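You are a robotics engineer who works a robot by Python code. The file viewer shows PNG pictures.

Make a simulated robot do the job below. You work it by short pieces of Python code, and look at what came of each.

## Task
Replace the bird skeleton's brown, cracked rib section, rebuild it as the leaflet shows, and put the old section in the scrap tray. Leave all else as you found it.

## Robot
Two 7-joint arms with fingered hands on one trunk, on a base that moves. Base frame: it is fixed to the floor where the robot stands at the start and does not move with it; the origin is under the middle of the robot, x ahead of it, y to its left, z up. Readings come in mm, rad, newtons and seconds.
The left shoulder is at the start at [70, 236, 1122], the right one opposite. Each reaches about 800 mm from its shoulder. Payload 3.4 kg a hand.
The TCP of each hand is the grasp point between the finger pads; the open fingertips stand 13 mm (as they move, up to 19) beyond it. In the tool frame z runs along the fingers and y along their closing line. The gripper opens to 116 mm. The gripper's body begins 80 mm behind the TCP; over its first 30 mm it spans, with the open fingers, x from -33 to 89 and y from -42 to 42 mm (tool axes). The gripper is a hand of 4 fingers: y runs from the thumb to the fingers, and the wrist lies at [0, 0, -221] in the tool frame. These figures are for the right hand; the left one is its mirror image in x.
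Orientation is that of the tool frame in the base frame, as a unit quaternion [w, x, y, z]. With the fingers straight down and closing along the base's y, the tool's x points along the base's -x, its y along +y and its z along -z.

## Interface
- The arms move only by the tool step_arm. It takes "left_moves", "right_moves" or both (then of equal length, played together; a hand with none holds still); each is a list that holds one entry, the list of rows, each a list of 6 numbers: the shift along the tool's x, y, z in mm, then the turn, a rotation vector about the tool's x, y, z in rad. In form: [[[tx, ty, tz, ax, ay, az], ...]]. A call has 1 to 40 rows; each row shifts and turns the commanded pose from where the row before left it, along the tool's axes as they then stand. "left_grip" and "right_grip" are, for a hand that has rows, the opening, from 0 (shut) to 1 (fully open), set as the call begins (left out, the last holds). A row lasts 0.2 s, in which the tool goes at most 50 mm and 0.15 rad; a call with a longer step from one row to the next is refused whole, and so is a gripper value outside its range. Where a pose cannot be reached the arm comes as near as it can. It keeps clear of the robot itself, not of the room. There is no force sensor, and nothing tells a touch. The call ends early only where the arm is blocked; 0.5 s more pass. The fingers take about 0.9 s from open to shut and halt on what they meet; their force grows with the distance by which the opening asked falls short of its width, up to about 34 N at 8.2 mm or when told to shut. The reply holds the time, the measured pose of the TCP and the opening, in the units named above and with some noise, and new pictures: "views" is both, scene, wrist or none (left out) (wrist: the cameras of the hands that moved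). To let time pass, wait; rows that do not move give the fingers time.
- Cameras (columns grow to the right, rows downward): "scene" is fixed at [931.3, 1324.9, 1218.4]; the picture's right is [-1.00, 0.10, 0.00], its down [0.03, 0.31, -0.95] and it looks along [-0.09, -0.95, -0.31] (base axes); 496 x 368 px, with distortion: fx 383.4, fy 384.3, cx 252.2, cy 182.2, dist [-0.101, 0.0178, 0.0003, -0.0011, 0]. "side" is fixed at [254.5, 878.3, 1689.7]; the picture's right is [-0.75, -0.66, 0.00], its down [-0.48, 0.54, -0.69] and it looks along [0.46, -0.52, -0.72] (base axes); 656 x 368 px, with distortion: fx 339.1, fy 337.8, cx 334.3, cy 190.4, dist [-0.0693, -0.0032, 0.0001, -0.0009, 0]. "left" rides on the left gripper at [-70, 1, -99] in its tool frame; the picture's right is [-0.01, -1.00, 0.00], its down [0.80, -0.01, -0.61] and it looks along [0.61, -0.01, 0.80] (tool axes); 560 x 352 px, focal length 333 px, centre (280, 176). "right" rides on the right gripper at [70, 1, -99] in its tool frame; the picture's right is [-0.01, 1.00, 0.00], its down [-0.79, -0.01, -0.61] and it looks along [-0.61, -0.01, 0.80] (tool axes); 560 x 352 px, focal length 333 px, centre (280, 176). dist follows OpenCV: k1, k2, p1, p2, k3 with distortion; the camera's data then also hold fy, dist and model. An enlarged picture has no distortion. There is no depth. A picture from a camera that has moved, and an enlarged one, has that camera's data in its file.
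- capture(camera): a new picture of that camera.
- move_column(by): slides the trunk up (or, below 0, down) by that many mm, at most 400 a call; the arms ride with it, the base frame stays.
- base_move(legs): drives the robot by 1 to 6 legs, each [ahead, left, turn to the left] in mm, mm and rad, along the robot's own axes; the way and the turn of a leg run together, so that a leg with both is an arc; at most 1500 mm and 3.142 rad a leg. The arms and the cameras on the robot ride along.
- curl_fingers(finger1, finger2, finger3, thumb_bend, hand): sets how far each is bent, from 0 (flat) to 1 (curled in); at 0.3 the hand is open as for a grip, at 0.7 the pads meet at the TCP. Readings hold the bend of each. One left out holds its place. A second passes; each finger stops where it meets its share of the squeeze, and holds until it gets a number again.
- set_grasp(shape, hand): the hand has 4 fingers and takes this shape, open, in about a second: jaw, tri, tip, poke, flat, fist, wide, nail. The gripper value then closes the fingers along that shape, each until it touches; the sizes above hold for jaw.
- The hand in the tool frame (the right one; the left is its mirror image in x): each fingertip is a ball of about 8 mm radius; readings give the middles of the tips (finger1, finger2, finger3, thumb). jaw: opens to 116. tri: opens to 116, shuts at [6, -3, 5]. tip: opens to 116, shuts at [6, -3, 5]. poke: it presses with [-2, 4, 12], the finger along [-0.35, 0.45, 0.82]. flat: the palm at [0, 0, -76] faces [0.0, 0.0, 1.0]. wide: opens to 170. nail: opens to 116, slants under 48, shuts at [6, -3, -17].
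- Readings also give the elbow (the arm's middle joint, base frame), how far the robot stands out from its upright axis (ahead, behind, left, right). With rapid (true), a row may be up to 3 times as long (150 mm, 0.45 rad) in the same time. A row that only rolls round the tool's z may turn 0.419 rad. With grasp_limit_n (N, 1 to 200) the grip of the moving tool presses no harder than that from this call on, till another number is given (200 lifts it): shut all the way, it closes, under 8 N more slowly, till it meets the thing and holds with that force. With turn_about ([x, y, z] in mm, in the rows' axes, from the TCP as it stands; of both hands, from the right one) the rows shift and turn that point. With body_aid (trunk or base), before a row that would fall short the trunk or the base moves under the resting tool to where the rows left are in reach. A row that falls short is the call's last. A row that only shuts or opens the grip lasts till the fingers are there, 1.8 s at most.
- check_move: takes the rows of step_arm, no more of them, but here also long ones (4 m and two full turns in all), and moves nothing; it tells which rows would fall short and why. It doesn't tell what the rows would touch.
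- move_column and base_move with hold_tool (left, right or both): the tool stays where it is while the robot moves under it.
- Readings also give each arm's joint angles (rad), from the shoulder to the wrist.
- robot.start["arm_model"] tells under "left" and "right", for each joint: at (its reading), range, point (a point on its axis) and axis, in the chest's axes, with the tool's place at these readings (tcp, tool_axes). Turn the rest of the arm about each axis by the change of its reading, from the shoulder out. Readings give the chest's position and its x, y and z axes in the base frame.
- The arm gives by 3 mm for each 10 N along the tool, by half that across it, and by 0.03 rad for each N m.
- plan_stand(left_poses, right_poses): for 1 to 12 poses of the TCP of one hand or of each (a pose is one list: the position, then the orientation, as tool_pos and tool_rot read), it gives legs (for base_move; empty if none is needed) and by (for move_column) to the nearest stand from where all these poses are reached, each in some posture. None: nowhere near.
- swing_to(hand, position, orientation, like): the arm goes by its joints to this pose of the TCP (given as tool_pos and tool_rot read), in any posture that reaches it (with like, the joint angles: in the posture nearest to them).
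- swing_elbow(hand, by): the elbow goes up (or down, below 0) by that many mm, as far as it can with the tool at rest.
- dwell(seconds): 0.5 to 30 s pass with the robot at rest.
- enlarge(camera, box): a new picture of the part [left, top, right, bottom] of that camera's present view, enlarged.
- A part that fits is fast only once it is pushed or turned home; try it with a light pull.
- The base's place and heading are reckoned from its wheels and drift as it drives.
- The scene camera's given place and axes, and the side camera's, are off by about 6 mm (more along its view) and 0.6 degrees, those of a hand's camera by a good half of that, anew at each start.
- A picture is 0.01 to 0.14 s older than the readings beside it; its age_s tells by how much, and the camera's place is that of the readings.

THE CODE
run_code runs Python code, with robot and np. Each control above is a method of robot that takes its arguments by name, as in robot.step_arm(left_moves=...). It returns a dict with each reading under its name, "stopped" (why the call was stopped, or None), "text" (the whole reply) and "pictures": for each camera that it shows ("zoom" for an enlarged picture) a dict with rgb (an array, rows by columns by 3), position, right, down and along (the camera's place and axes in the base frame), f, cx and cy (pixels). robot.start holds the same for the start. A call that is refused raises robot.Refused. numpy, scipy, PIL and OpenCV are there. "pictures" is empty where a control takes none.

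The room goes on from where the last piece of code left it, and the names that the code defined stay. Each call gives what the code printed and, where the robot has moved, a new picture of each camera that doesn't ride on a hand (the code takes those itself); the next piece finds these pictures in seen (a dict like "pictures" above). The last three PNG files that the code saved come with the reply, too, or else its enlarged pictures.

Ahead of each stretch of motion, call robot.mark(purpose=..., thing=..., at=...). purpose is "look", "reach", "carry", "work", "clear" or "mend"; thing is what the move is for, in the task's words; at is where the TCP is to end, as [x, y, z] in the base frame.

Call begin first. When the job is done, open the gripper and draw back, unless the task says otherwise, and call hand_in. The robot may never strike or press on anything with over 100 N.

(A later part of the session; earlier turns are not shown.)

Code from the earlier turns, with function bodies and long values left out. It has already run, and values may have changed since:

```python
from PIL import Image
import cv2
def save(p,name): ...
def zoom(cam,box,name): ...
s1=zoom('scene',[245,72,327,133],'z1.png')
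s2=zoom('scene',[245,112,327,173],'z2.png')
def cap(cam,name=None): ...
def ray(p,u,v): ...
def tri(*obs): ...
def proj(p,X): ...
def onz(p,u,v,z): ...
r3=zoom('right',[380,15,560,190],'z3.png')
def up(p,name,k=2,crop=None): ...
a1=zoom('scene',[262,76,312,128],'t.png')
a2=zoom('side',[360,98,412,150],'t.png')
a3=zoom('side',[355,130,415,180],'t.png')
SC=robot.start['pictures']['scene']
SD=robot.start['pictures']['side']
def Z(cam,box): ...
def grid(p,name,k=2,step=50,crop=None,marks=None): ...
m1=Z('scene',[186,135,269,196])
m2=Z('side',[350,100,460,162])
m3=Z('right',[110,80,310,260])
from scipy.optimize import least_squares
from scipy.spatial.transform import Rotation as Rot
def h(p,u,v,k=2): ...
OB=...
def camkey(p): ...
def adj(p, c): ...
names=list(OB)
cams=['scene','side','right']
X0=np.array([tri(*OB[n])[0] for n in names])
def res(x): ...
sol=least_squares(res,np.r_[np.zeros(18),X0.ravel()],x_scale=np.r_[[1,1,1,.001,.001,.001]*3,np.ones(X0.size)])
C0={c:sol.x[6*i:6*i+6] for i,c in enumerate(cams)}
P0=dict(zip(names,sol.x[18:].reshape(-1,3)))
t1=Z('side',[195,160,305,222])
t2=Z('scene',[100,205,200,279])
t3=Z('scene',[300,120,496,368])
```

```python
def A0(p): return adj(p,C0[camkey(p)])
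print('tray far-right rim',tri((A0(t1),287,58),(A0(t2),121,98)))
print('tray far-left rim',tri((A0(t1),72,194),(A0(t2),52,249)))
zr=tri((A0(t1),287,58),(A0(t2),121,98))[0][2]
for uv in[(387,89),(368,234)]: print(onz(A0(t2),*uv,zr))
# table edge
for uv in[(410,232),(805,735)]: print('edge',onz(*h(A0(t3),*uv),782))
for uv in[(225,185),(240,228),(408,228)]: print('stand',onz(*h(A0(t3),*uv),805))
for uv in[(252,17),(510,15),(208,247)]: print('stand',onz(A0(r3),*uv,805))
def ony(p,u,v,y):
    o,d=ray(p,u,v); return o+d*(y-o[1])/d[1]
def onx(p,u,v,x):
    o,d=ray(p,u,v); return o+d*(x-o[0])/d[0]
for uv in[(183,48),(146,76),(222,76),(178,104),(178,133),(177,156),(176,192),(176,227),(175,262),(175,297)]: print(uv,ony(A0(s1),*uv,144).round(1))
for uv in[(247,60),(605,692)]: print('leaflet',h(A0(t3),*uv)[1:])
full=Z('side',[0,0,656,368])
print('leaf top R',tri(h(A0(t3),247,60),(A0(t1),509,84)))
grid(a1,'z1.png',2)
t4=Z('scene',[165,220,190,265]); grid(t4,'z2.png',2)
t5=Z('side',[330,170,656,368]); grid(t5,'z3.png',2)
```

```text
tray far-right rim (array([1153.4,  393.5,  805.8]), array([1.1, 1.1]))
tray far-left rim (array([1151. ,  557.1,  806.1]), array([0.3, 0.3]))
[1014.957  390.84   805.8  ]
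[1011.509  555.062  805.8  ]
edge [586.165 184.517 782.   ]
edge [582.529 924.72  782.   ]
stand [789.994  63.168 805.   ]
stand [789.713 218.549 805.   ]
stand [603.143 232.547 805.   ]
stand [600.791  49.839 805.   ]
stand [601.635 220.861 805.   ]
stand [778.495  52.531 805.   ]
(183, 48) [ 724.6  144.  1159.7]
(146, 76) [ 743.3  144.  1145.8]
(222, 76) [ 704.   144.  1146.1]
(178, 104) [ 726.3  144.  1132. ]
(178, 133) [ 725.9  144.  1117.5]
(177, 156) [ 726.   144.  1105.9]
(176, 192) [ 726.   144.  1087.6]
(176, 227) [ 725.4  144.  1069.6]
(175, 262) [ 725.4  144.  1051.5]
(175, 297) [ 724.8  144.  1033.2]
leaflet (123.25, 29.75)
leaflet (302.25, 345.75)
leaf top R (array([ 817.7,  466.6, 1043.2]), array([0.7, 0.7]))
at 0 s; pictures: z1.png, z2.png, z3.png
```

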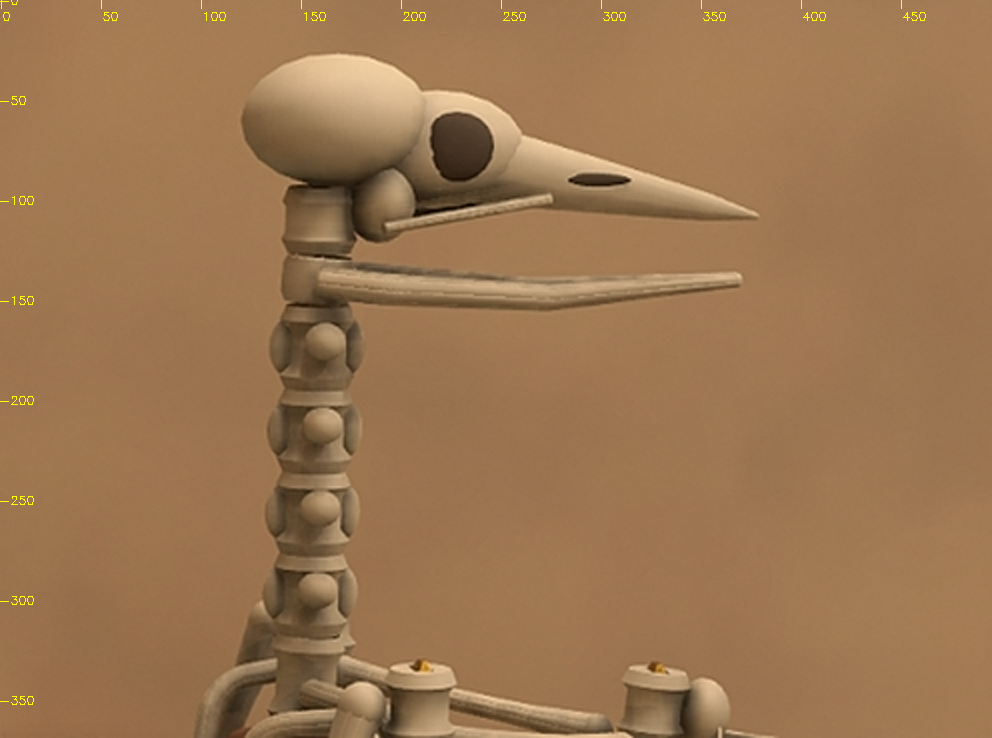

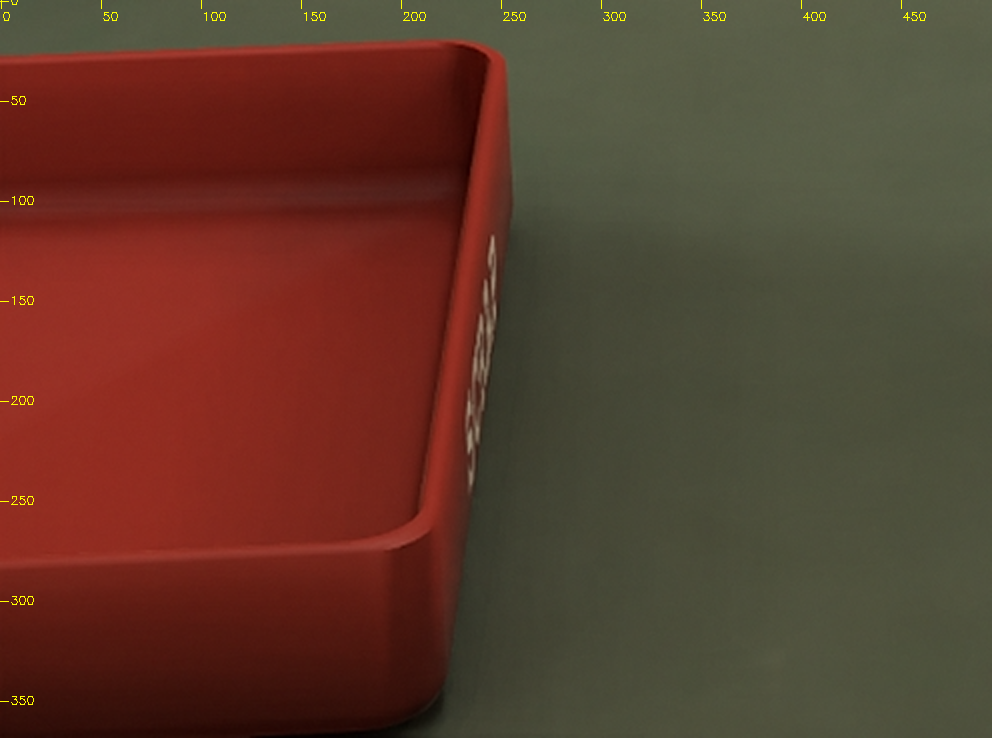

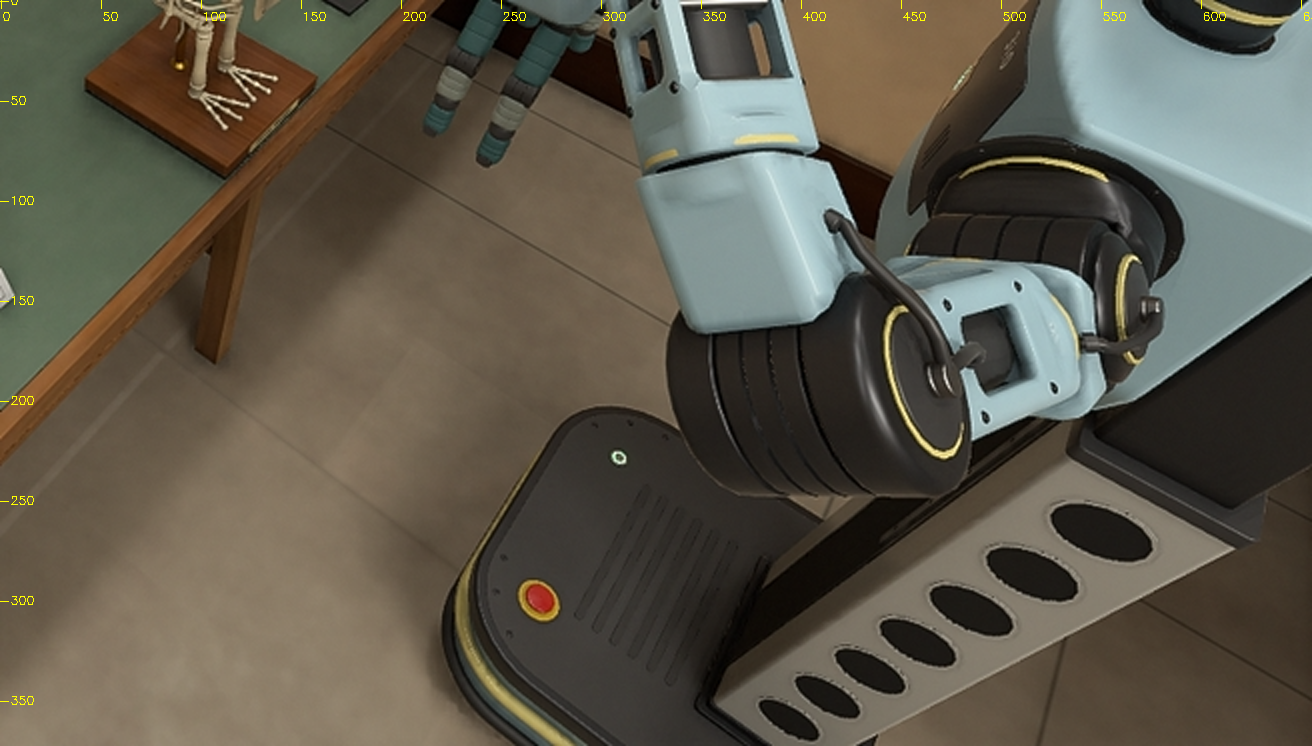

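```python
AM=robot.start['arm_model']
def fk(hand,q,full=False):
    m=AM[hand];R=np.eye(3);t=np.zeros(3);pts=[]
    for i in range(7):
        p=np.array(m['point'][i]);a=np.array(m['axis'][i]);a=a/np.linalg.norm(a)
        pts.append(R@p+t)
        Ri=Rot.from_rotvec(a*(q[i]-m['at'][i])).as_matrix()
        t=t+R@(p-Ri@p);R=R@Ri
    T=np.array(m['tool_axes']).T
    out=(R@np.array(m['tcp'])+t,R@T)
    return out+(np.array(pts),) if full else out
def ik(hand,pos,Rm,q0,w=0.02):
    rg=np.array(AM[hand]['range']);q0=np.clip(q0,rg[:,0]+1e-3,rg[:,1]-1e-3)
    def f(q):
        p,R=fk(hand,q);return np.r_[(p-pos),200*Rot.from_matrix(R@Rm.T).as_rotvec(),w*10*(q-q0)]
    s=least_squares(f,q0,bounds=(rg[:,0],rg[:,1]))
    return s.x,np.linalg.norm(s.fun[:6])
def Rtilt(th,yaw=0):
    th=np.radians(th)
    R=np.array([[-np.cos(th),0,-np.sin(th)],[0,1,0],[np.sin(th),0,-np.cos(th)]]).T
    return Rot.from_euler('z',yaw,degrees=True).as_matrix()@R
def q2R(q): return Rot.from_quat([q[1],q[2],q[3],q[0]]).as_matrix()
def R2q(R):
    q=Rot.from_matrix(R).as_quat();return [float(q[3]),float(q[0]),float(q[1]),float(q[2])]
qR=np.array(robot.start['right_joint angles'])
pts={'skullUp':(724,144,1185),'v1':(726,144,1042),'rib':(726,144,1000),'A':(697,-325,800),'B':(702,-236,800),'C':(790,-352,800),'F':(833,-140,800),'K':(712,-131,815),'J':(942,-136,900),'Jup':(942,-136,940)}
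for th in(15,30):
  for bx,by,cz in[(270,100,1123),(270,100,1200),(270,180,1200),(270,180,1280)]:
    print('th',th,'base',bx,by,cz)
    for n,p in pts.items():
        pc=np.array(p)-[bx+3.8,by,cz]
        wr=pc-Rtilt(th)[:,2]*221
        q,e=ik('right',pc,Rtilt(th),qR)
        print('   ',n,'wrist d',round(np.linalg.norm(wr-[67,-237,0])),'err',round(e,1),q.round(2))
```

```text
th 15 base 270 100 1123
    skullUp wrist d 511 err 0.0 [ 2.28  0.04 -1.59  1.18 -1.15  1.74  2.75]
    v1 wrist d 452 err 0.0 [ 2.06  0.15 -1.68  1.55 -1.35  1.5   2.96]
    rib wrist d 441 err 0.0 [ 2.02  0.15 -1.76  1.61 -1.38  1.41  3.  ]
    A wrist d 370 err 0.0 [ 1.75  1.58 -2.09  1.96 -1.83  1.01  2.02]
    B wrist d 338 err 0.0 [ 1.72  1.4  -2.1   2.1  -1.95  1.04  2.38]
    C wrist d 460 err 0.0 [ 1.68  1.26 -2.06  1.51 -1.58  0.95  1.84]
    F wrist d 449 err 0.0 [ 1.62  0.8  -1.98  1.57 -1.74  1.02  2.43]
    K wrist d 328 err 0.0 [ 1.68  1.09 -2.02  2.14 -1.97  1.14  2.73]
    J wrist d 544 err 0.0 [ 1.69  0.46 -1.87  0.91 -1.45  1.21  2.02]
    Jup wrist d 545 err 0.0 [ 1.75  0.46 -1.85  0.9  -1.43  1.28  2.  ]
th 15 base 270 100 1200
    skullUp wrist d 474 err 0.0 [ 2.17  0.12 -1.63  1.43 -1.24  1.6   2.87]
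    v1 wrist d 435 err 0.0 [ 2.15  0.08 -1.98  1.64 -1.26  1.19  3.  ]
    rib wrist d 432 err 0.0 [ 2.22 -0.02 -2.17  1.66 -1.16  0.98  3.  ]
    A wrist d 399 err 0.0 [ 1.6   1.44 -2.2   1.82 -1.9   0.76  2.11]
    B wrist d 370 err 0.0 [ 1.53  1.28 -2.15  1.96 -2.09  0.84  2.48]
    C wrist d 484 err 0.0 [ 1.5   1.14 -2.08  1.37 -1.55  0.74  1.82]
    F wrist d 473 err 0.0 [ 1.46  0.71 -2.01  1.43 -1.82  0.87  2.44]
    K wrist d 358 err 0.0 [ 1.48  1.01 -2.04  2.01 -2.15  1.    2.8 ]
    J wrist d 551 err 0.0 [ 1.55  0.42 -1.9   0.84 -1.47  1.07  2.01]
    Jup wrist d 546 err 0.0 [ 1.62  0.45 -1.88  0.89 -1.46  1.14  2.02]
th 15 base 270 180 1200
    skullUp wrist d 431 err 0.0 [ 2.17  0.4  -1.63  1.66 -1.25  1.61  2.83]
    v1 wrist d 389 err 0.0 [ 1.92  0.44 -1.75  1.87 -1.54  1.41  2.99]
    rib wrist d 385 err 0.0 [ 2.21  0.28 -2.17  1.89 -1.34  1.01  3.  ]
    A wrist d 443 err 0.0 [ 1.6   1.49 -2.2   1.61 -1.64  0.72  1.73]
    B wrist d 399 err 0.0 [ 1.59  1.41 -2.2   1.83 -1.91  0.76  2.15]
    C wrist d 525 err 0.0 [ 1.39  1.14 -1.98  1.08 -1.31  0.77  1.44]
    F wrist d 481 err 0.0 [ 1.48  0.86 -2.04  1.39 -1.72  0.81  2.21]
    K wrist d 365 err 0.0 [ 1.55  1.22 -2.12  1.98 -2.07  0.9   2.54]
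    J wrist d 556 err 0.0 [ 1.53  0.53 -1.87  0.77 -1.42  1.07  1.81]
    Jup wrist d 552 err 0.0 [ 1.61  0.56 -1.87  0.83 -1.43  1.14  1.83]
th 15 base 270 180 1280
    skullUp wrist d 401 err 0.0 [ 2.04  0.43 -1.7   1.82 -1.4   1.49  2.93]
    v1 wrist d 385 err 0.0 [ 1.47  0.46 -1.55  1.89 -1.92  1.54  3.  ]
    rib wrist d 390 err 0.0 [ 1.38  0.45 -1.58  1.87 -2.02  1.5   3.  ]
    A wrist d 482 err 0.0 [ 1.34  1.28 -2.2   1.38 -1.5   0.46  1.69]
    B wrist d 442 err 0.0 [ 1.34  1.22 -2.18  1.61 -1.96  0.53  2.25]
    C wrist d 558 err 0.0 [ 1.07  0.94 -1.8   0.75 -1.18  0.68  1.24]
    F wrist d 517 err 0.0 [ 1.28  0.72 -2.04  1.14 -1.69  0.66  2.16]
    K wrist d 409 err 0.0 [ 1.31  1.08 -2.08  1.78 -2.2   0.74  2.63]
    J wrist d 574 err 0.0 [ 1.34  0.38 -1.85  0.48 -1.37  0.96  1.67]
    Jup wrist d 564 err 0.0 [ 1.44  0.48 -1.87  0.67 -1.41  1.01  1.77]
th 30 base 270 100 1123
    skullUp wrist d 466 err 0.0 [ 2.31  0.13 -1.56  1.47 -1.36  1.63  2.92]
    v1 wrist d 408 err 0.0 [ 2.68 -0.07 -2.21  1.78 -0.98  0.89  3.  ]
    rib wrist d 399 err 0.0 [ 2.74 -0.21 -2.33  1.83 -0.87  0.69  3.  ]
    A wrist d 336 err 0.0 [ 1.73  1.76 -2.16  2.11 -2.12  0.75  2.14]
    B wrist d 300 err 0.0 [ 1.67  1.55 -2.16  2.26 -2.37  0.86  2.59]
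    C wrist d 422 err 0.0 [ 1.68  1.43 -2.1   1.71 -1.85  0.66  2.01]
    F wrist d 404 err 0.0 [ 1.52  0.94 -1.92  1.8  -2.2   0.92  2.72]
    K wrist d 286 err 0.0 [ 1.57  1.2  -2.02  2.32 -2.43  1.09  2.96]
    J wrist d 492 err 0.0 [ 1.71  0.67 -1.9   1.32 -1.76  0.96  2.33]
    Jup wrist d 491 err 0.0 [ 1.78  0.67 -1.87  1.32 -1.71  1.04  2.3 ]
th 30 base 270 100 1200
    skullUp wrist d 429 err 0.0 [ 2.49  0.12 -1.91  1.67 -1.19  1.27  3.  ]
    v1 wrist d 394 err 0.0 [ 2.76 -0.34 -2.4   1.85 -0.79  0.55  3.  ]
    rib wrist d 393 err 9.2 [ 2.69 -0.4  -2.46  1.84 -0.79  0.47  3.  ]
    A wrist d 373 err 0.0 [ 1.56  1.57 -2.27  1.95 -2.37  0.51  2.44]
    B wrist d 341 err 0.0 [ 1.4   1.39 -2.13  2.09 -2.63  0.71  2.84]
    C wrist d 452 err 0.0 [ 1.46  1.29 -2.11  1.56 -1.93  0.44  2.13]
    F wrist d 435 err 0.0 [ 1.32  0.85 -1.9   1.65 -2.36  0.81  2.79]
    K wrist d 325 err 0.0 [ 1.19  1.13 -1.85  2.16 -2.66  1.02  3.  ]
    J wrist d 503 err 0.0 [ 1.57  0.62 -1.93  1.25 -1.85  0.83  2.38]
    Jup wrist d 495 err 0.0 [ 1.64  0.65 -1.92  1.29 -1.8   0.9   2.36]
th 30 base 270 180 1200
    skullUp wrist d 382 err 0.0 [ 2.29  0.45 -1.72  1.9  -1.42  1.46  3.  ]
    v1 wrist d 342 err 0.0 [ 2.83 -0.18 -2.53  2.08 -0.92  0.42  3.  ]
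    rib wrist d 340 err 0.0 [ 1.21  0.45 -1.28  2.09 -2.33  1.8   3.  ]
    A wrist d 419 err 0.0 [ 1.6   1.63 -2.28  1.73 -1.89  0.4   1.87]
    B wrist d 372 err 0.0 [ 1.54  1.54 -2.24  1.95 -2.4   0.52  2.49]
    C wrist d 495 err 0.0 [ 1.4   1.3  -2.07  1.3  -1.37  0.41  1.49]
    F wrist d 443 err 0.0 [ 1.35  1.01 -1.94  1.61 -2.25  0.66  2.59]
    K wrist d 333 err 0.0 [ 1.42  1.33 -2.1   2.12 -2.59  0.79  2.86]
    J wrist d 509 err 0.0 [ 1.57  0.76 -1.94  1.2  -1.73  0.77  2.15]
    Jup wrist d 502 err 0.0 [ 1.65  0.79 -1.92  1.25 -1.71  0.85  2.14]
th 30 base 270 180 1280
    skullUp wrist d 352 err 0.0 [ 2.75  0.14 -2.34  2.04 -1.09  0.79  3.  ]
    v1 wrist d 344 err 0.0 [ 1.14  0.46 -1.33  2.08 -2.43  1.74  3.  ]
    rib wrist d 352 err 0.0 [ 1.05  0.47 -1.38  2.04 -2.53  1.66  3.  ]
    A wrist d 464 err 0.0 [ 1.1   1.39 -2.04  1.49 -2.1   0.14  2.18]
    B wrist d 422 err 0.0 [ 1.01  1.34 -1.91  1.71 -2.71  0.38  2.82]
    C wrist d 534 err 0.0 [ 0.97  1.11 -1.75  1.   -1.14  0.32  1.21]
    F wrist d 486 err 0.0 [ 1.1   0.88 -1.83  1.36 -2.37  0.54  2.62]
    K wrist d 385 err 0.0 [ 1.04  1.19 -1.9   1.89 -2.8   0.69  3.  ]
    J wrist d 532 err 0.0 [ 1.4   0.66 -1.97  1.02 -1.73  0.61  2.14]
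    Jup wrist d 519 err 0.0 [ 1.49  0.72 -1.96  1.13 -1.74  0.69  2.16]
at 0 s; pictures: none, as the robot has not moved
```

```python
robot.mark(purpose='reach',thing='skull',at=[724,144,1150])
r=robot.set_grasp(shape='tri',hand='right')
print(r['text'])
h1=Z('scene',[280,20,350,85]); grid(h1,'z1.png',2)
p=cap('right'); grid(p,'z2.png',2)
h2=Z('side',[440,20,540,105]); grid(h2,'z3.png',2)
```

```text
t: 0.9
left_tool_pos: [371.0, 297.9, 1151.4]
left_tool_rot: [-0.001, -0.001, 1.0, -0.001]
left_finger_gap: 115.9
left_shape: jaw
left_bend: [0.3, 0.3, 0.3, 0.3]
left_fingertips: [[-18.4, 66.4, 4.3], [18.5, 65.5, 5.0], [19.4, -65.7, 5.4], [-18.5, -65.4, 4.4]]
left_joint angles: [2.478, 1.127, -1.815, 1.847, -1.019, 2.012, -0.771]
left_elbow: [159.6, 471.4, 1230.6]
right_tool_pos: [557.0, -115.9, 1181.5]
right_tool_rot: [-0.001, 0.0, 1.0, -0.001]
right_finger_gap: 116.0
right_shape: tri
right_bend: [0.3, 0.3, 0.3, 0.3]
right_fingertips: [[19.1, 65.9, 5.6], [-18.3, 66.1, 4.8], [-19.0, -65.8, 4.9], [19.6, -66.5, 5.1]]
right_joint angles: [2.135, 0.052, -1.705, 0.503, -1.197, 2.011, 2.066]
right_elbow: [303.2, -222.3, 1265.9]
trunk travel left (down, up): [-629.0, 311.0]
robot x, y, heading: [0.6, 0.1, -0.003]
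stands out: [607.0, 263.0, 541.0, 293.0]
chest position: [3.8, 0.7, 1123.2]
chest axes: [[1.0, 0.0, -0.0027], [0.0, 1.0, -0.001], [0.0027, 0.001, 1.0]]
at 1 s; pictures: scene, side, z1.png, z2.png, z3.png
```

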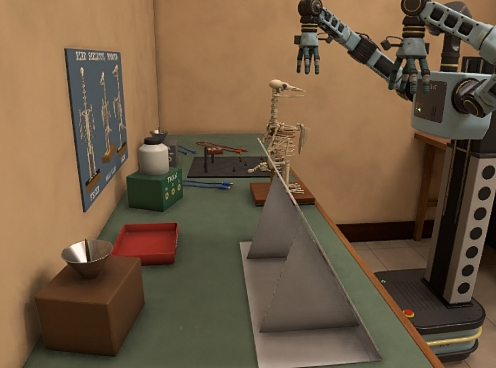

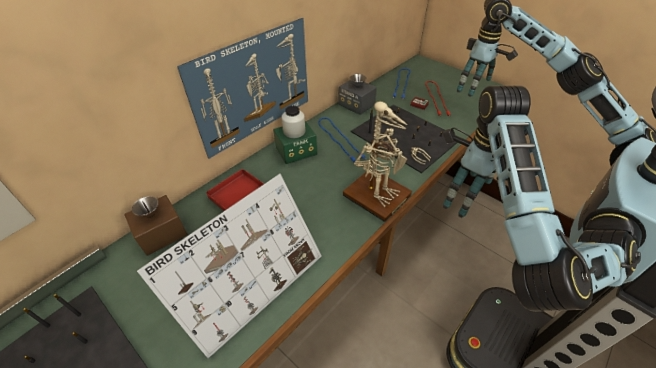

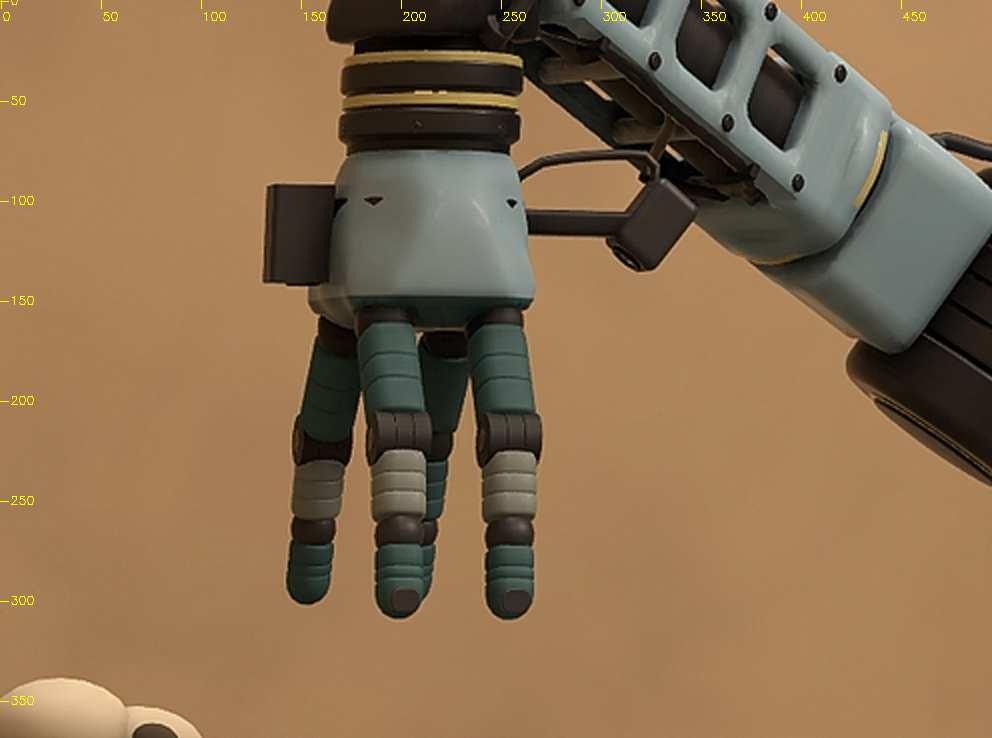

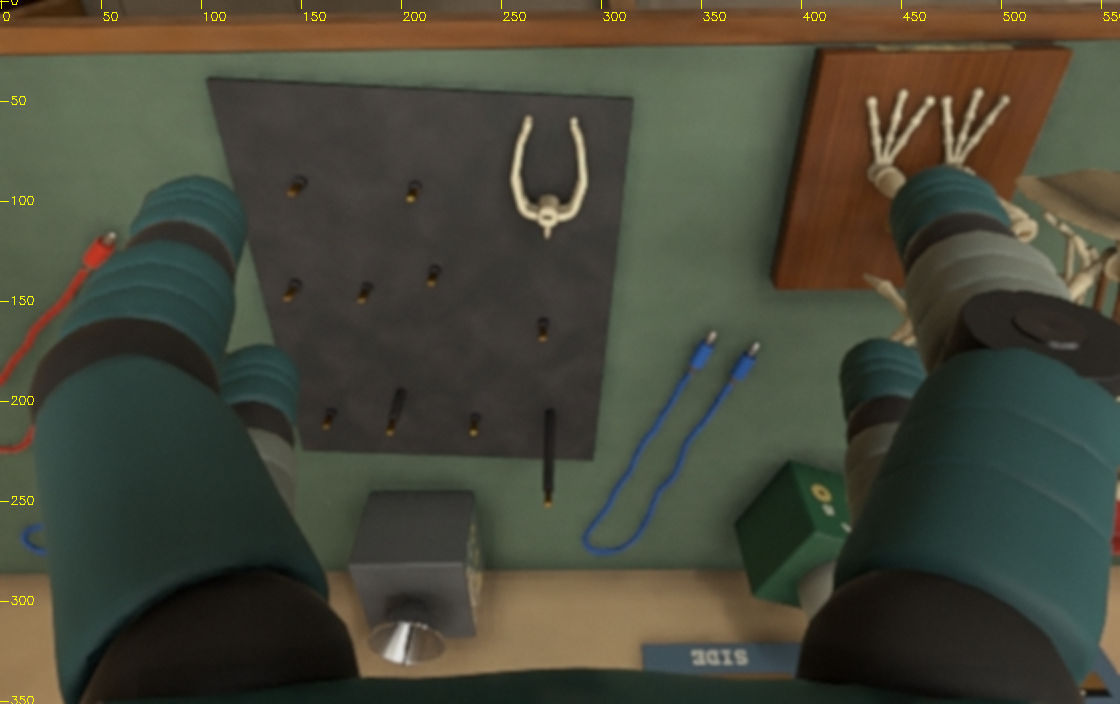

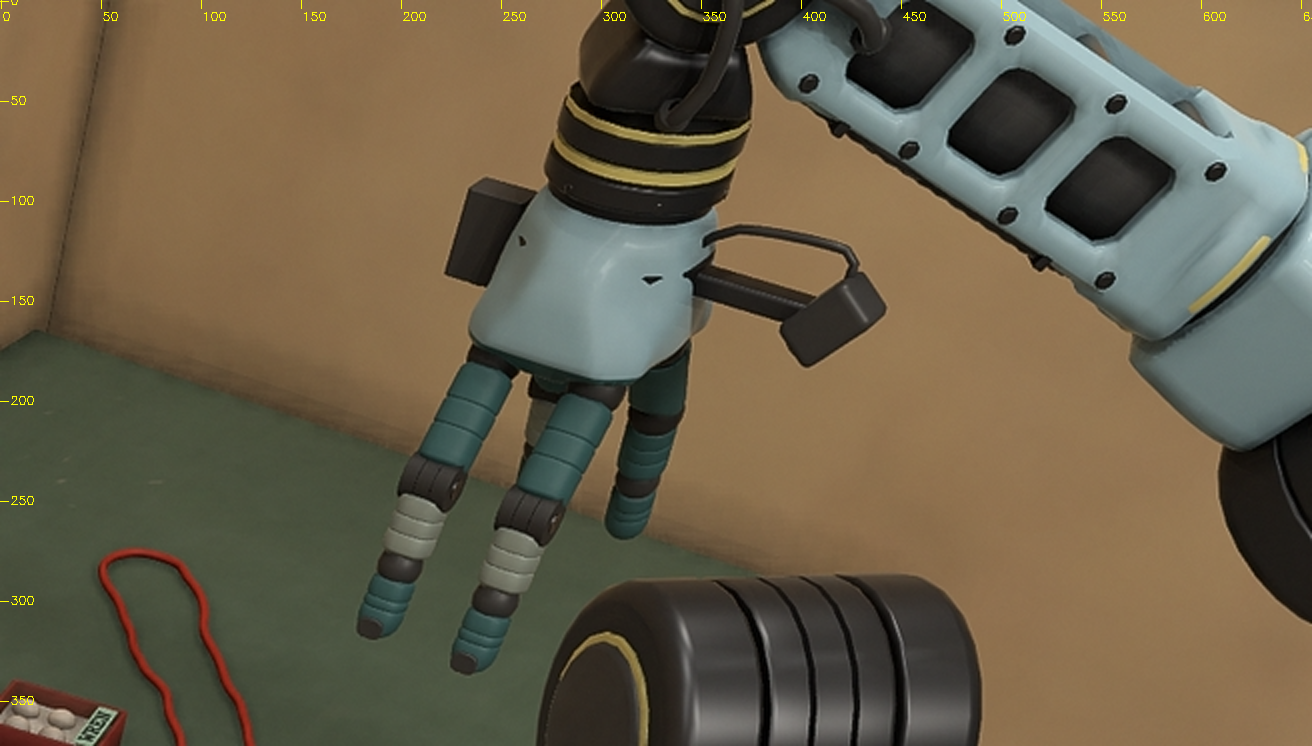

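```python
b1=Z('scene',[262,112,316,152]); grid(b1,'z1.png',2)
b2=Z('scene',[258,140,312,180]); grid(b2,'z2.png',2)
b3=Z('side',[280,240,322,272]); grid(b3,'z3.png',2)
print('leg',onz(*h(A0(t5),198,352),0),onz(*h(A0(t5),217,363),0))
for uv in[(545,450),(470,565),(452,610),(600,408)]: print('base top',onz(*h(A0(t5),*uv),270).round(),onz(*h(A0(t5),*uv),200).round())
```

```text
leg [723.826 -10.965   0.   ] [688.057 -15.413   0.   ]
base top [222. -56. 270.] [ 220. -102.  200.]
base top [225. 145. 270.] [224. 109. 200.]
base top [216. 208. 270.] [214. 175. 200.]
base top [ 192. -161.  270.] [ 189. -213.  200.]
at 1 s; pictures: z1.png, z2.png, z3.png
```

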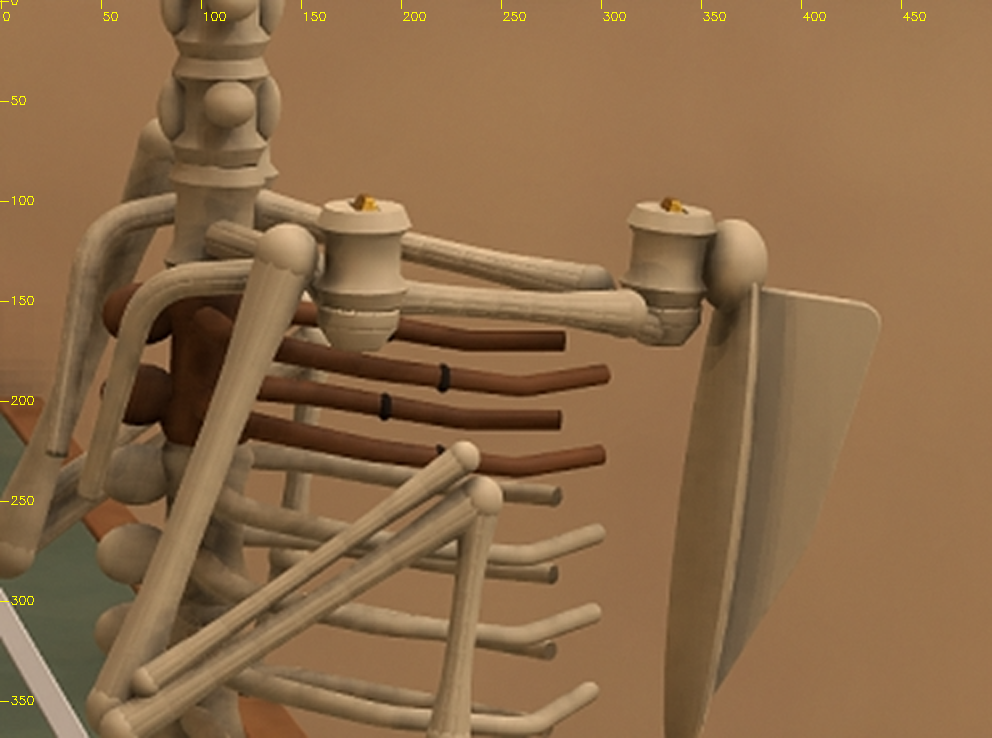

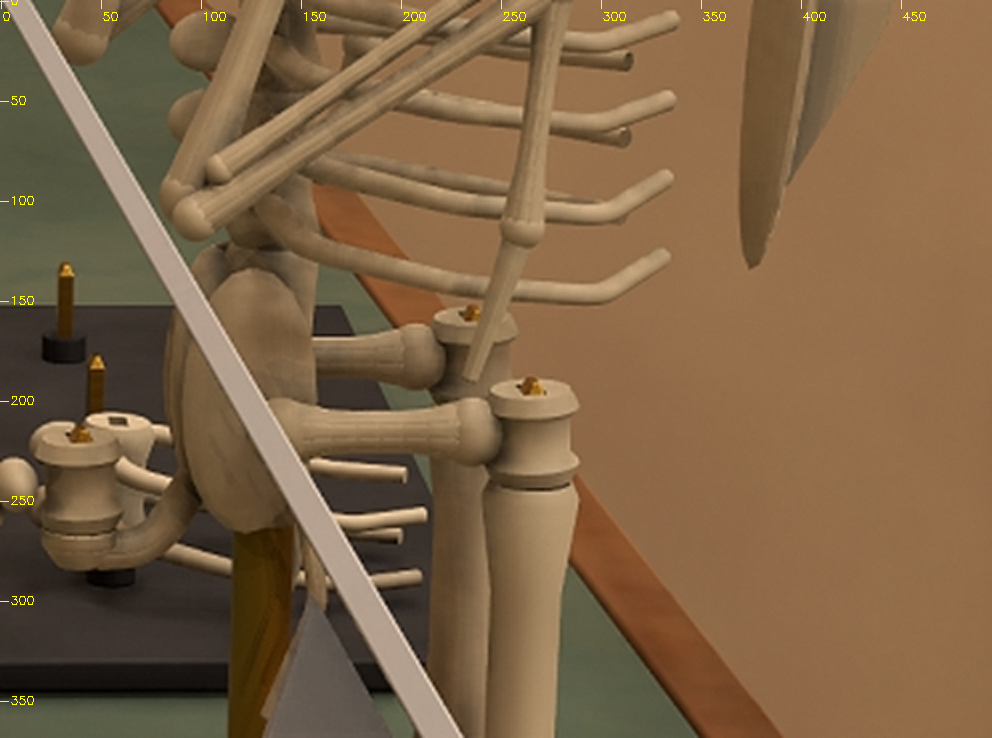

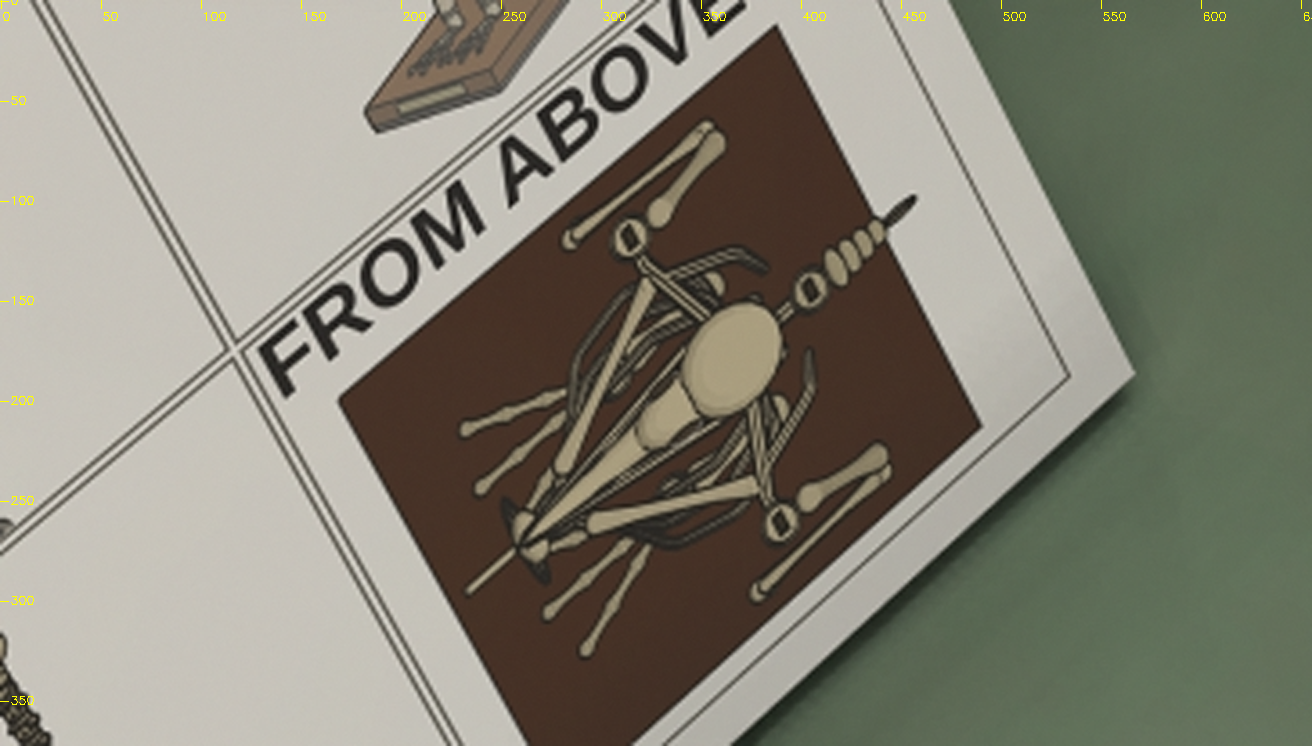

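```python
B1=A0(b1);A3=A0(a3);A2=A0(a2)
for n,uv,y in[('v1 ball',(229,103),156),('v1 top',(222,68),152),('v1 bot/gird top',(218,178),152),('gird bot',(200,265),152),('brown bot',(205,447),152),('strut L root',(210,238),152),('spine1',(104,312),144),('spine2',(100,392),144)]:
    print(n,ony(*h(B1,*uv),y).round(1))
for n,o1,o2 in[('ribtip LU',(609,374),(724,394)),('ribtip LL',(605,455),(715,443)),('crack LU',(445,377),(584,349)),('crack LL',(440,458),(577,399)),('ribtip RU',(565,341),(800,318)),('crack RL',(385,406),(708,291)),('diag L end',(635,308),(757,357)),('hum L',(287,250),(360,261)),('wrist L',(484,495),(429,495)),('elbow L',(118,722),(212,505)),('keel',(880,318),(980,435)),('scap L bend',(140,295),(381,205))]:
    print(n,tri(h(B1,*o1),h(A3,*o2)))
print('stern low',tri(h(A0(b2),753,268),h(A3,788,661)))
print('wing tip',tri(h(A0(b2),470,379),h(A3,366,697)))
def swivel_solutions(hand,pc,Rm,q0,n=1):
    rg=np.array(AM[hand]['range'])
    def f(q):
        p,R=fk(hand,q)
        m=np.minimum(q-rg[:,0],rg[:,1]-q)
        return np.r_[(p-pc),200*Rot.from_matrix(R@Rm.T).as_rotvec(),2*np.exp(-m/0.2),0.05*(q-q0)]
    s=least_squares(f,np.clip(q0,rg[:,0]+.01,rg[:,1]-.01),bounds=(rg[:,0],rg[:,1]))
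    q=s.x;return q,np.linalg.norm(s.fun[:6]),np.minimum(q-rg[:,0],rg[:,1]-q).min()
def Rfar(th): return Rtilt(-th,180)
jobs={'skullUp':((705,144,1180),Rtilt(14)),'jaw':((705,144,1115),Rtilt(3)),'v4':((738,144,1150),Rtilt(30)),'v1':((738,144,1062),Rtilt(30)),'gird':((726,156,1045),Rtilt(35,90)),'girdUp':((726,156,1170),Rtilt(35,90)),'rib':((695,144,1000),Rtilt(18)),'ribUp':((695,144,1160),Rtilt(18)),'A':((678,-325,810),Rtilt(14)),'B':((683,-236,810),Rtilt(3)),'E':((789,-230,825),Rtilt(30)),'C':((802,-352,825),Rtilt(30)),'K':((681,-131,815),Rtilt(18)),'J':((942,-124,915),Rtilt(35,90))}
for bx,by,hd,cz in[(330,100,0,1123),(350,150,0,1160),(300,120,20,1160)]:
    print('base',bx,by,hd,cz)
    Rb=Rot.from_euler('z',hd,degrees=True).as_matrix()
    for n,(p,Rm) in jobs.items():
        pc=Rb.T@(np.array(p)-[bx,by,cz])-[3.8,0,0]
        q,e,m=swivel_solutions('right',pc,Rb.T@Rm,np.array([1.8,.6,-1.7,1.5,-1.5,1.4,2.2]))
        print('   ',n,'err',round(e,1),'margin',round(m,2),q.round(2),'elbow',fk('right',q,True)[2][3].round())
```

```text
v1 ball [ 726.1  156.  1046.2]
v1 top [ 726.8  152.  1051.6]
v1 bot/gird top [ 726.9  152.  1033. ]
gird bot [ 729.5  152.  1018.2]
brown bot [727.7 152.  986.8]
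strut L root [ 728.   152.  1022.8]
spine1 [ 744.6  144.  1008.8]
spine2 [745.  144.  994.9]
ribtip LU (array([ 659.8,  160. , 1000.8]), array([0.6, 0.6]))
ribtip LL (array([660. , 160.1, 986.9]), array([0.8, 0.8]))
crack LU (array([ 690. ,  168.7, 1001.9]), array([0.4, 0.4]))
crack LL (array([690.2, 168.6, 988. ]), array([0.3, 0.3]))
ribtip RU (array([ 661.3,  129.8, 1001.5]), array([1., 1.]))
crack RL (array([690.4, 119.9, 987.8]), array([0.2, 0.2]))
diag L end (array([ 655.1,  157. , 1011.6]), array([0.6, 0.6]))
hum L (array([ 724.3,  204.8, 1029.4]), array([0.1, 0.1]))
wrist L (array([692.8, 217.5, 991.4]), array([0.4, 0.4]))
elbow L (array([751.3, 214.8, 953. ]), array([0.3, 0.3]))
keel (array([ 608.5,  142.9, 1007.5]), array([1., 1.]))
scap L bend (array([ 742.7,  172.8, 1016.2]), array([0.5, 0.5]))
stern low (array([641. , 146.8, 926. ]), array([0.6, 0.6]))
wing tip (array([704.6, 216.2, 924.5]), array([0.4, 0.4]))
base 330 100 0 1123
    skullUp err 0.0 margin 0.24 [ 2.7   0.08 -1.92  1.48 -0.66  1.48  2.77] elbow [ 192. -233.  245.]
    jaw err 0.0 margin 0.31 [ 2.62  0.04 -2.04  1.52 -0.53  1.4   2.7 ] elbow [ 214. -223.  232.]
    v4 err 0.1 margin 0.11 [ 2.82  0.07 -2.03  1.71 -0.84  1.18  2.89] elbow [ 165. -230.  257.]
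    v1 err 0.1 margin 0.05 [ 2.91 -0.1  -2.2   1.89 -0.75  0.84  2.95] elbow [ 144. -188.  259.]
    gird err 0.0 margin 0.6 [ 1.79  0.57 -1.48  1.92 -1.2   1.1   1.35] elbow [ 306. -360.   57.]
    girdUp err 0.0 margin 0.75 [ 2.1   0.49 -1.48  1.67 -0.87  1.26  1.27] elbow [ 285. -340.  133.]
    rib err 0.1 margin 0.12 [ 2.85 -0.14 -2.21  1.95 -0.58  0.79  2.88] elbow [ 160. -176.  251.]
    ribUp err 0.0 margin 0.17 [ 2.77  0.1  -1.94  1.63 -0.68  1.36  2.83] elbow [ 176. -238.  252.]
    A err 0.0 margin 0.29 [ 1.2   1.86 -1.61  2.22 -1.85  0.98  2.02] elbow [  21. -508.   17.]
    B err 0.0 margin 0.27 [ 1.27  1.55 -1.6   2.25 -1.82  1.28  2.31] elbow [ 100. -510.  -11.]
    E err 0.0 margin 0.3 [ 0.05  1.37 -0.35  2.21 -2.29  1.08  2.39] elbow [  97. -503.  -63.]
    C err 0.0 margin 0.58 [ 1.27  1.64 -1.62  1.93 -1.9   0.75  2.01] elbow [  76. -512.   -5.]
    K err 0.9 margin 0.0 [ 0.09  1.13 -0.49  2.51 -2.4   1.55  2.59] elbow [ 104. -479. -126.]
    J err 0.0 margin 0.62 [ 1.6   0.62 -1.76  0.8  -0.82  1.39  0.08] elbow [ 305. -374.    2.]
base 350 150 0 1160
    skullUp err 0.0 margin 0.18 [ 2.75  0.28 -1.96  1.81 -0.7   1.37  2.82] elbow [ 179. -286.  246.]
    jaw err 0.0 margin 0.27 [ 2.67  0.22 -2.09  1.83 -0.58  1.27  2.73] elbow [ 203. -272.  236.]
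    v4 err 0.1 margin 0.04 [ 2.9   0.21 -2.09  2.01 -0.89  1.06  2.96] elbow [ 146. -271.  261.]
    v1 err 5.2 margin 0.0 [ 2.97 -0.01 -2.27  2.14 -0.82  0.7   3.  ] elbow [ 132. -212.  266.]
    gird err 0.0 margin 0.39 [ 1.7   0.78 -1.48  2.12 -1.26  1.08  1.32] elbow [ 279. -409.   30.]
    girdUp err 0.0 margin 0.59 [ 2.04  0.71 -1.47  1.92 -0.91  1.23  1.28] elbow [ 267. -394.  105.]
    rib err 0.1 margin 0.04 [ 2.92 -0.11 -2.28  2.2  -0.61  0.59  2.91] elbow [ 143. -186.  259.]
    ribUp err 0.1 margin 0.11 [ 2.82  0.28 -1.99  1.94 -0.72  1.25  2.89] elbow [ 162. -287.  253.]
    A err 0.0 margin 0.43 [ 1.07  1.89 -1.64  2.09 -1.79  0.79  1.85] elbow [  14. -506.   26.]
    B err 0.0 margin 0.33 [ 1.14  1.66 -1.62  2.18 -1.86  1.12  2.16] elbow [  70. -512.   -3.]
    E err 0.0 margin 0.37 [ 1.19  1.6  -1.7   2.14 -2.28  0.75  2.43] elbow [  83. -511.  -11.]
    C err 0.0 margin 0.72 [ 1.16  1.67 -1.64  1.8  -1.78  0.58  1.81] elbow [  67. -512.   -3.]
    K err 0.1 margin 0.02 [-0.53  1.24 -0.02  2.5  -2.44  1.29  2.48] elbow [  46. -495.  -92.]
    J err 0.0 margin 0.63 [ 1.53  0.74 -1.75  0.84 -0.83  1.37 -0.02] elbow [ 287. -401.  -14.]
base 300 120 20 1160
    skullUp err 0.1 margin 0.07 [ 2.86  0.48 -2.2   1.9  -0.75  1.42  2.93] elbow [ 154. -343.  239.]
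    jaw err 0.0 margin 0.14 [ 2.75  0.47 -2.31  1.93 -0.67  1.31  2.86] elbow [ 180. -342.  228.]
    v4 err 8.5 margin 0.0 [ 2.97  0.38 -2.35  2.06 -0.93  1.16  3.  ] elbow [ 132. -321.  254.]
    v1 err 18.4 margin 0.0 [ 2.97  0.13 -2.56  2.17 -0.83  0.79  3.  ] elbow [ 137. -256.  265.]
    gird err 0.0 margin 0.28 [ 1.71  1.18 -1.49  2.23 -1.3   1.1   1.4 ] elbow [ 195. -480.   20.]
    girdUp err 0.0 margin 0.49 [ 2.11  1.07 -1.54  2.03 -0.99  1.3   1.4 ] elbow [ 201. -463.   81.]
    rib err 1.6 margin 0.0 [ 2.95  0.   -2.57  2.29 -0.65  0.6   3.  ] elbow [ 141. -223.  265.]
    ribUp err 0.1 margin 0.01 [ 2.93  0.45 -2.24  2.03 -0.77  1.31  2.99] elbow [ 138. -337.  246.]
    A err 0.0 margin 0.35 [ 0.56  2.22 -1.58  2.12 -1.57  0.33  1.87] elbow [  -9. -473.  119.]
    B err 0.0 margin 0.27 [ 0.93  2.05 -1.61  2.25 -1.78  0.88  2.19] elbow [ -15. -493.   59.]
    E err 0.0 margin 0.3 [ 1.38  2.03 -1.96  2.21 -2.31  0.68  2.46] elbow [ -31. -494.    7.]
    C err 0.0 margin 0.53 [ 0.85  2.03 -1.63  1.85 -1.59  0.29  1.82] elbow [  -7. -495.   62.]
    K err 12.8 margin 0.0 [ 1.07  1.91 -1.79  2.51 -2.38  0.92  2.81] elbow [   8. -505.   25.]
    J err 0.0 margin 0.68 [ 1.49  1.23 -1.68  1.06 -0.88  1.33  0.04] elbow [ 183. -486.  -13.]
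at 1 s; pictures: none, as the robot has not moved
```

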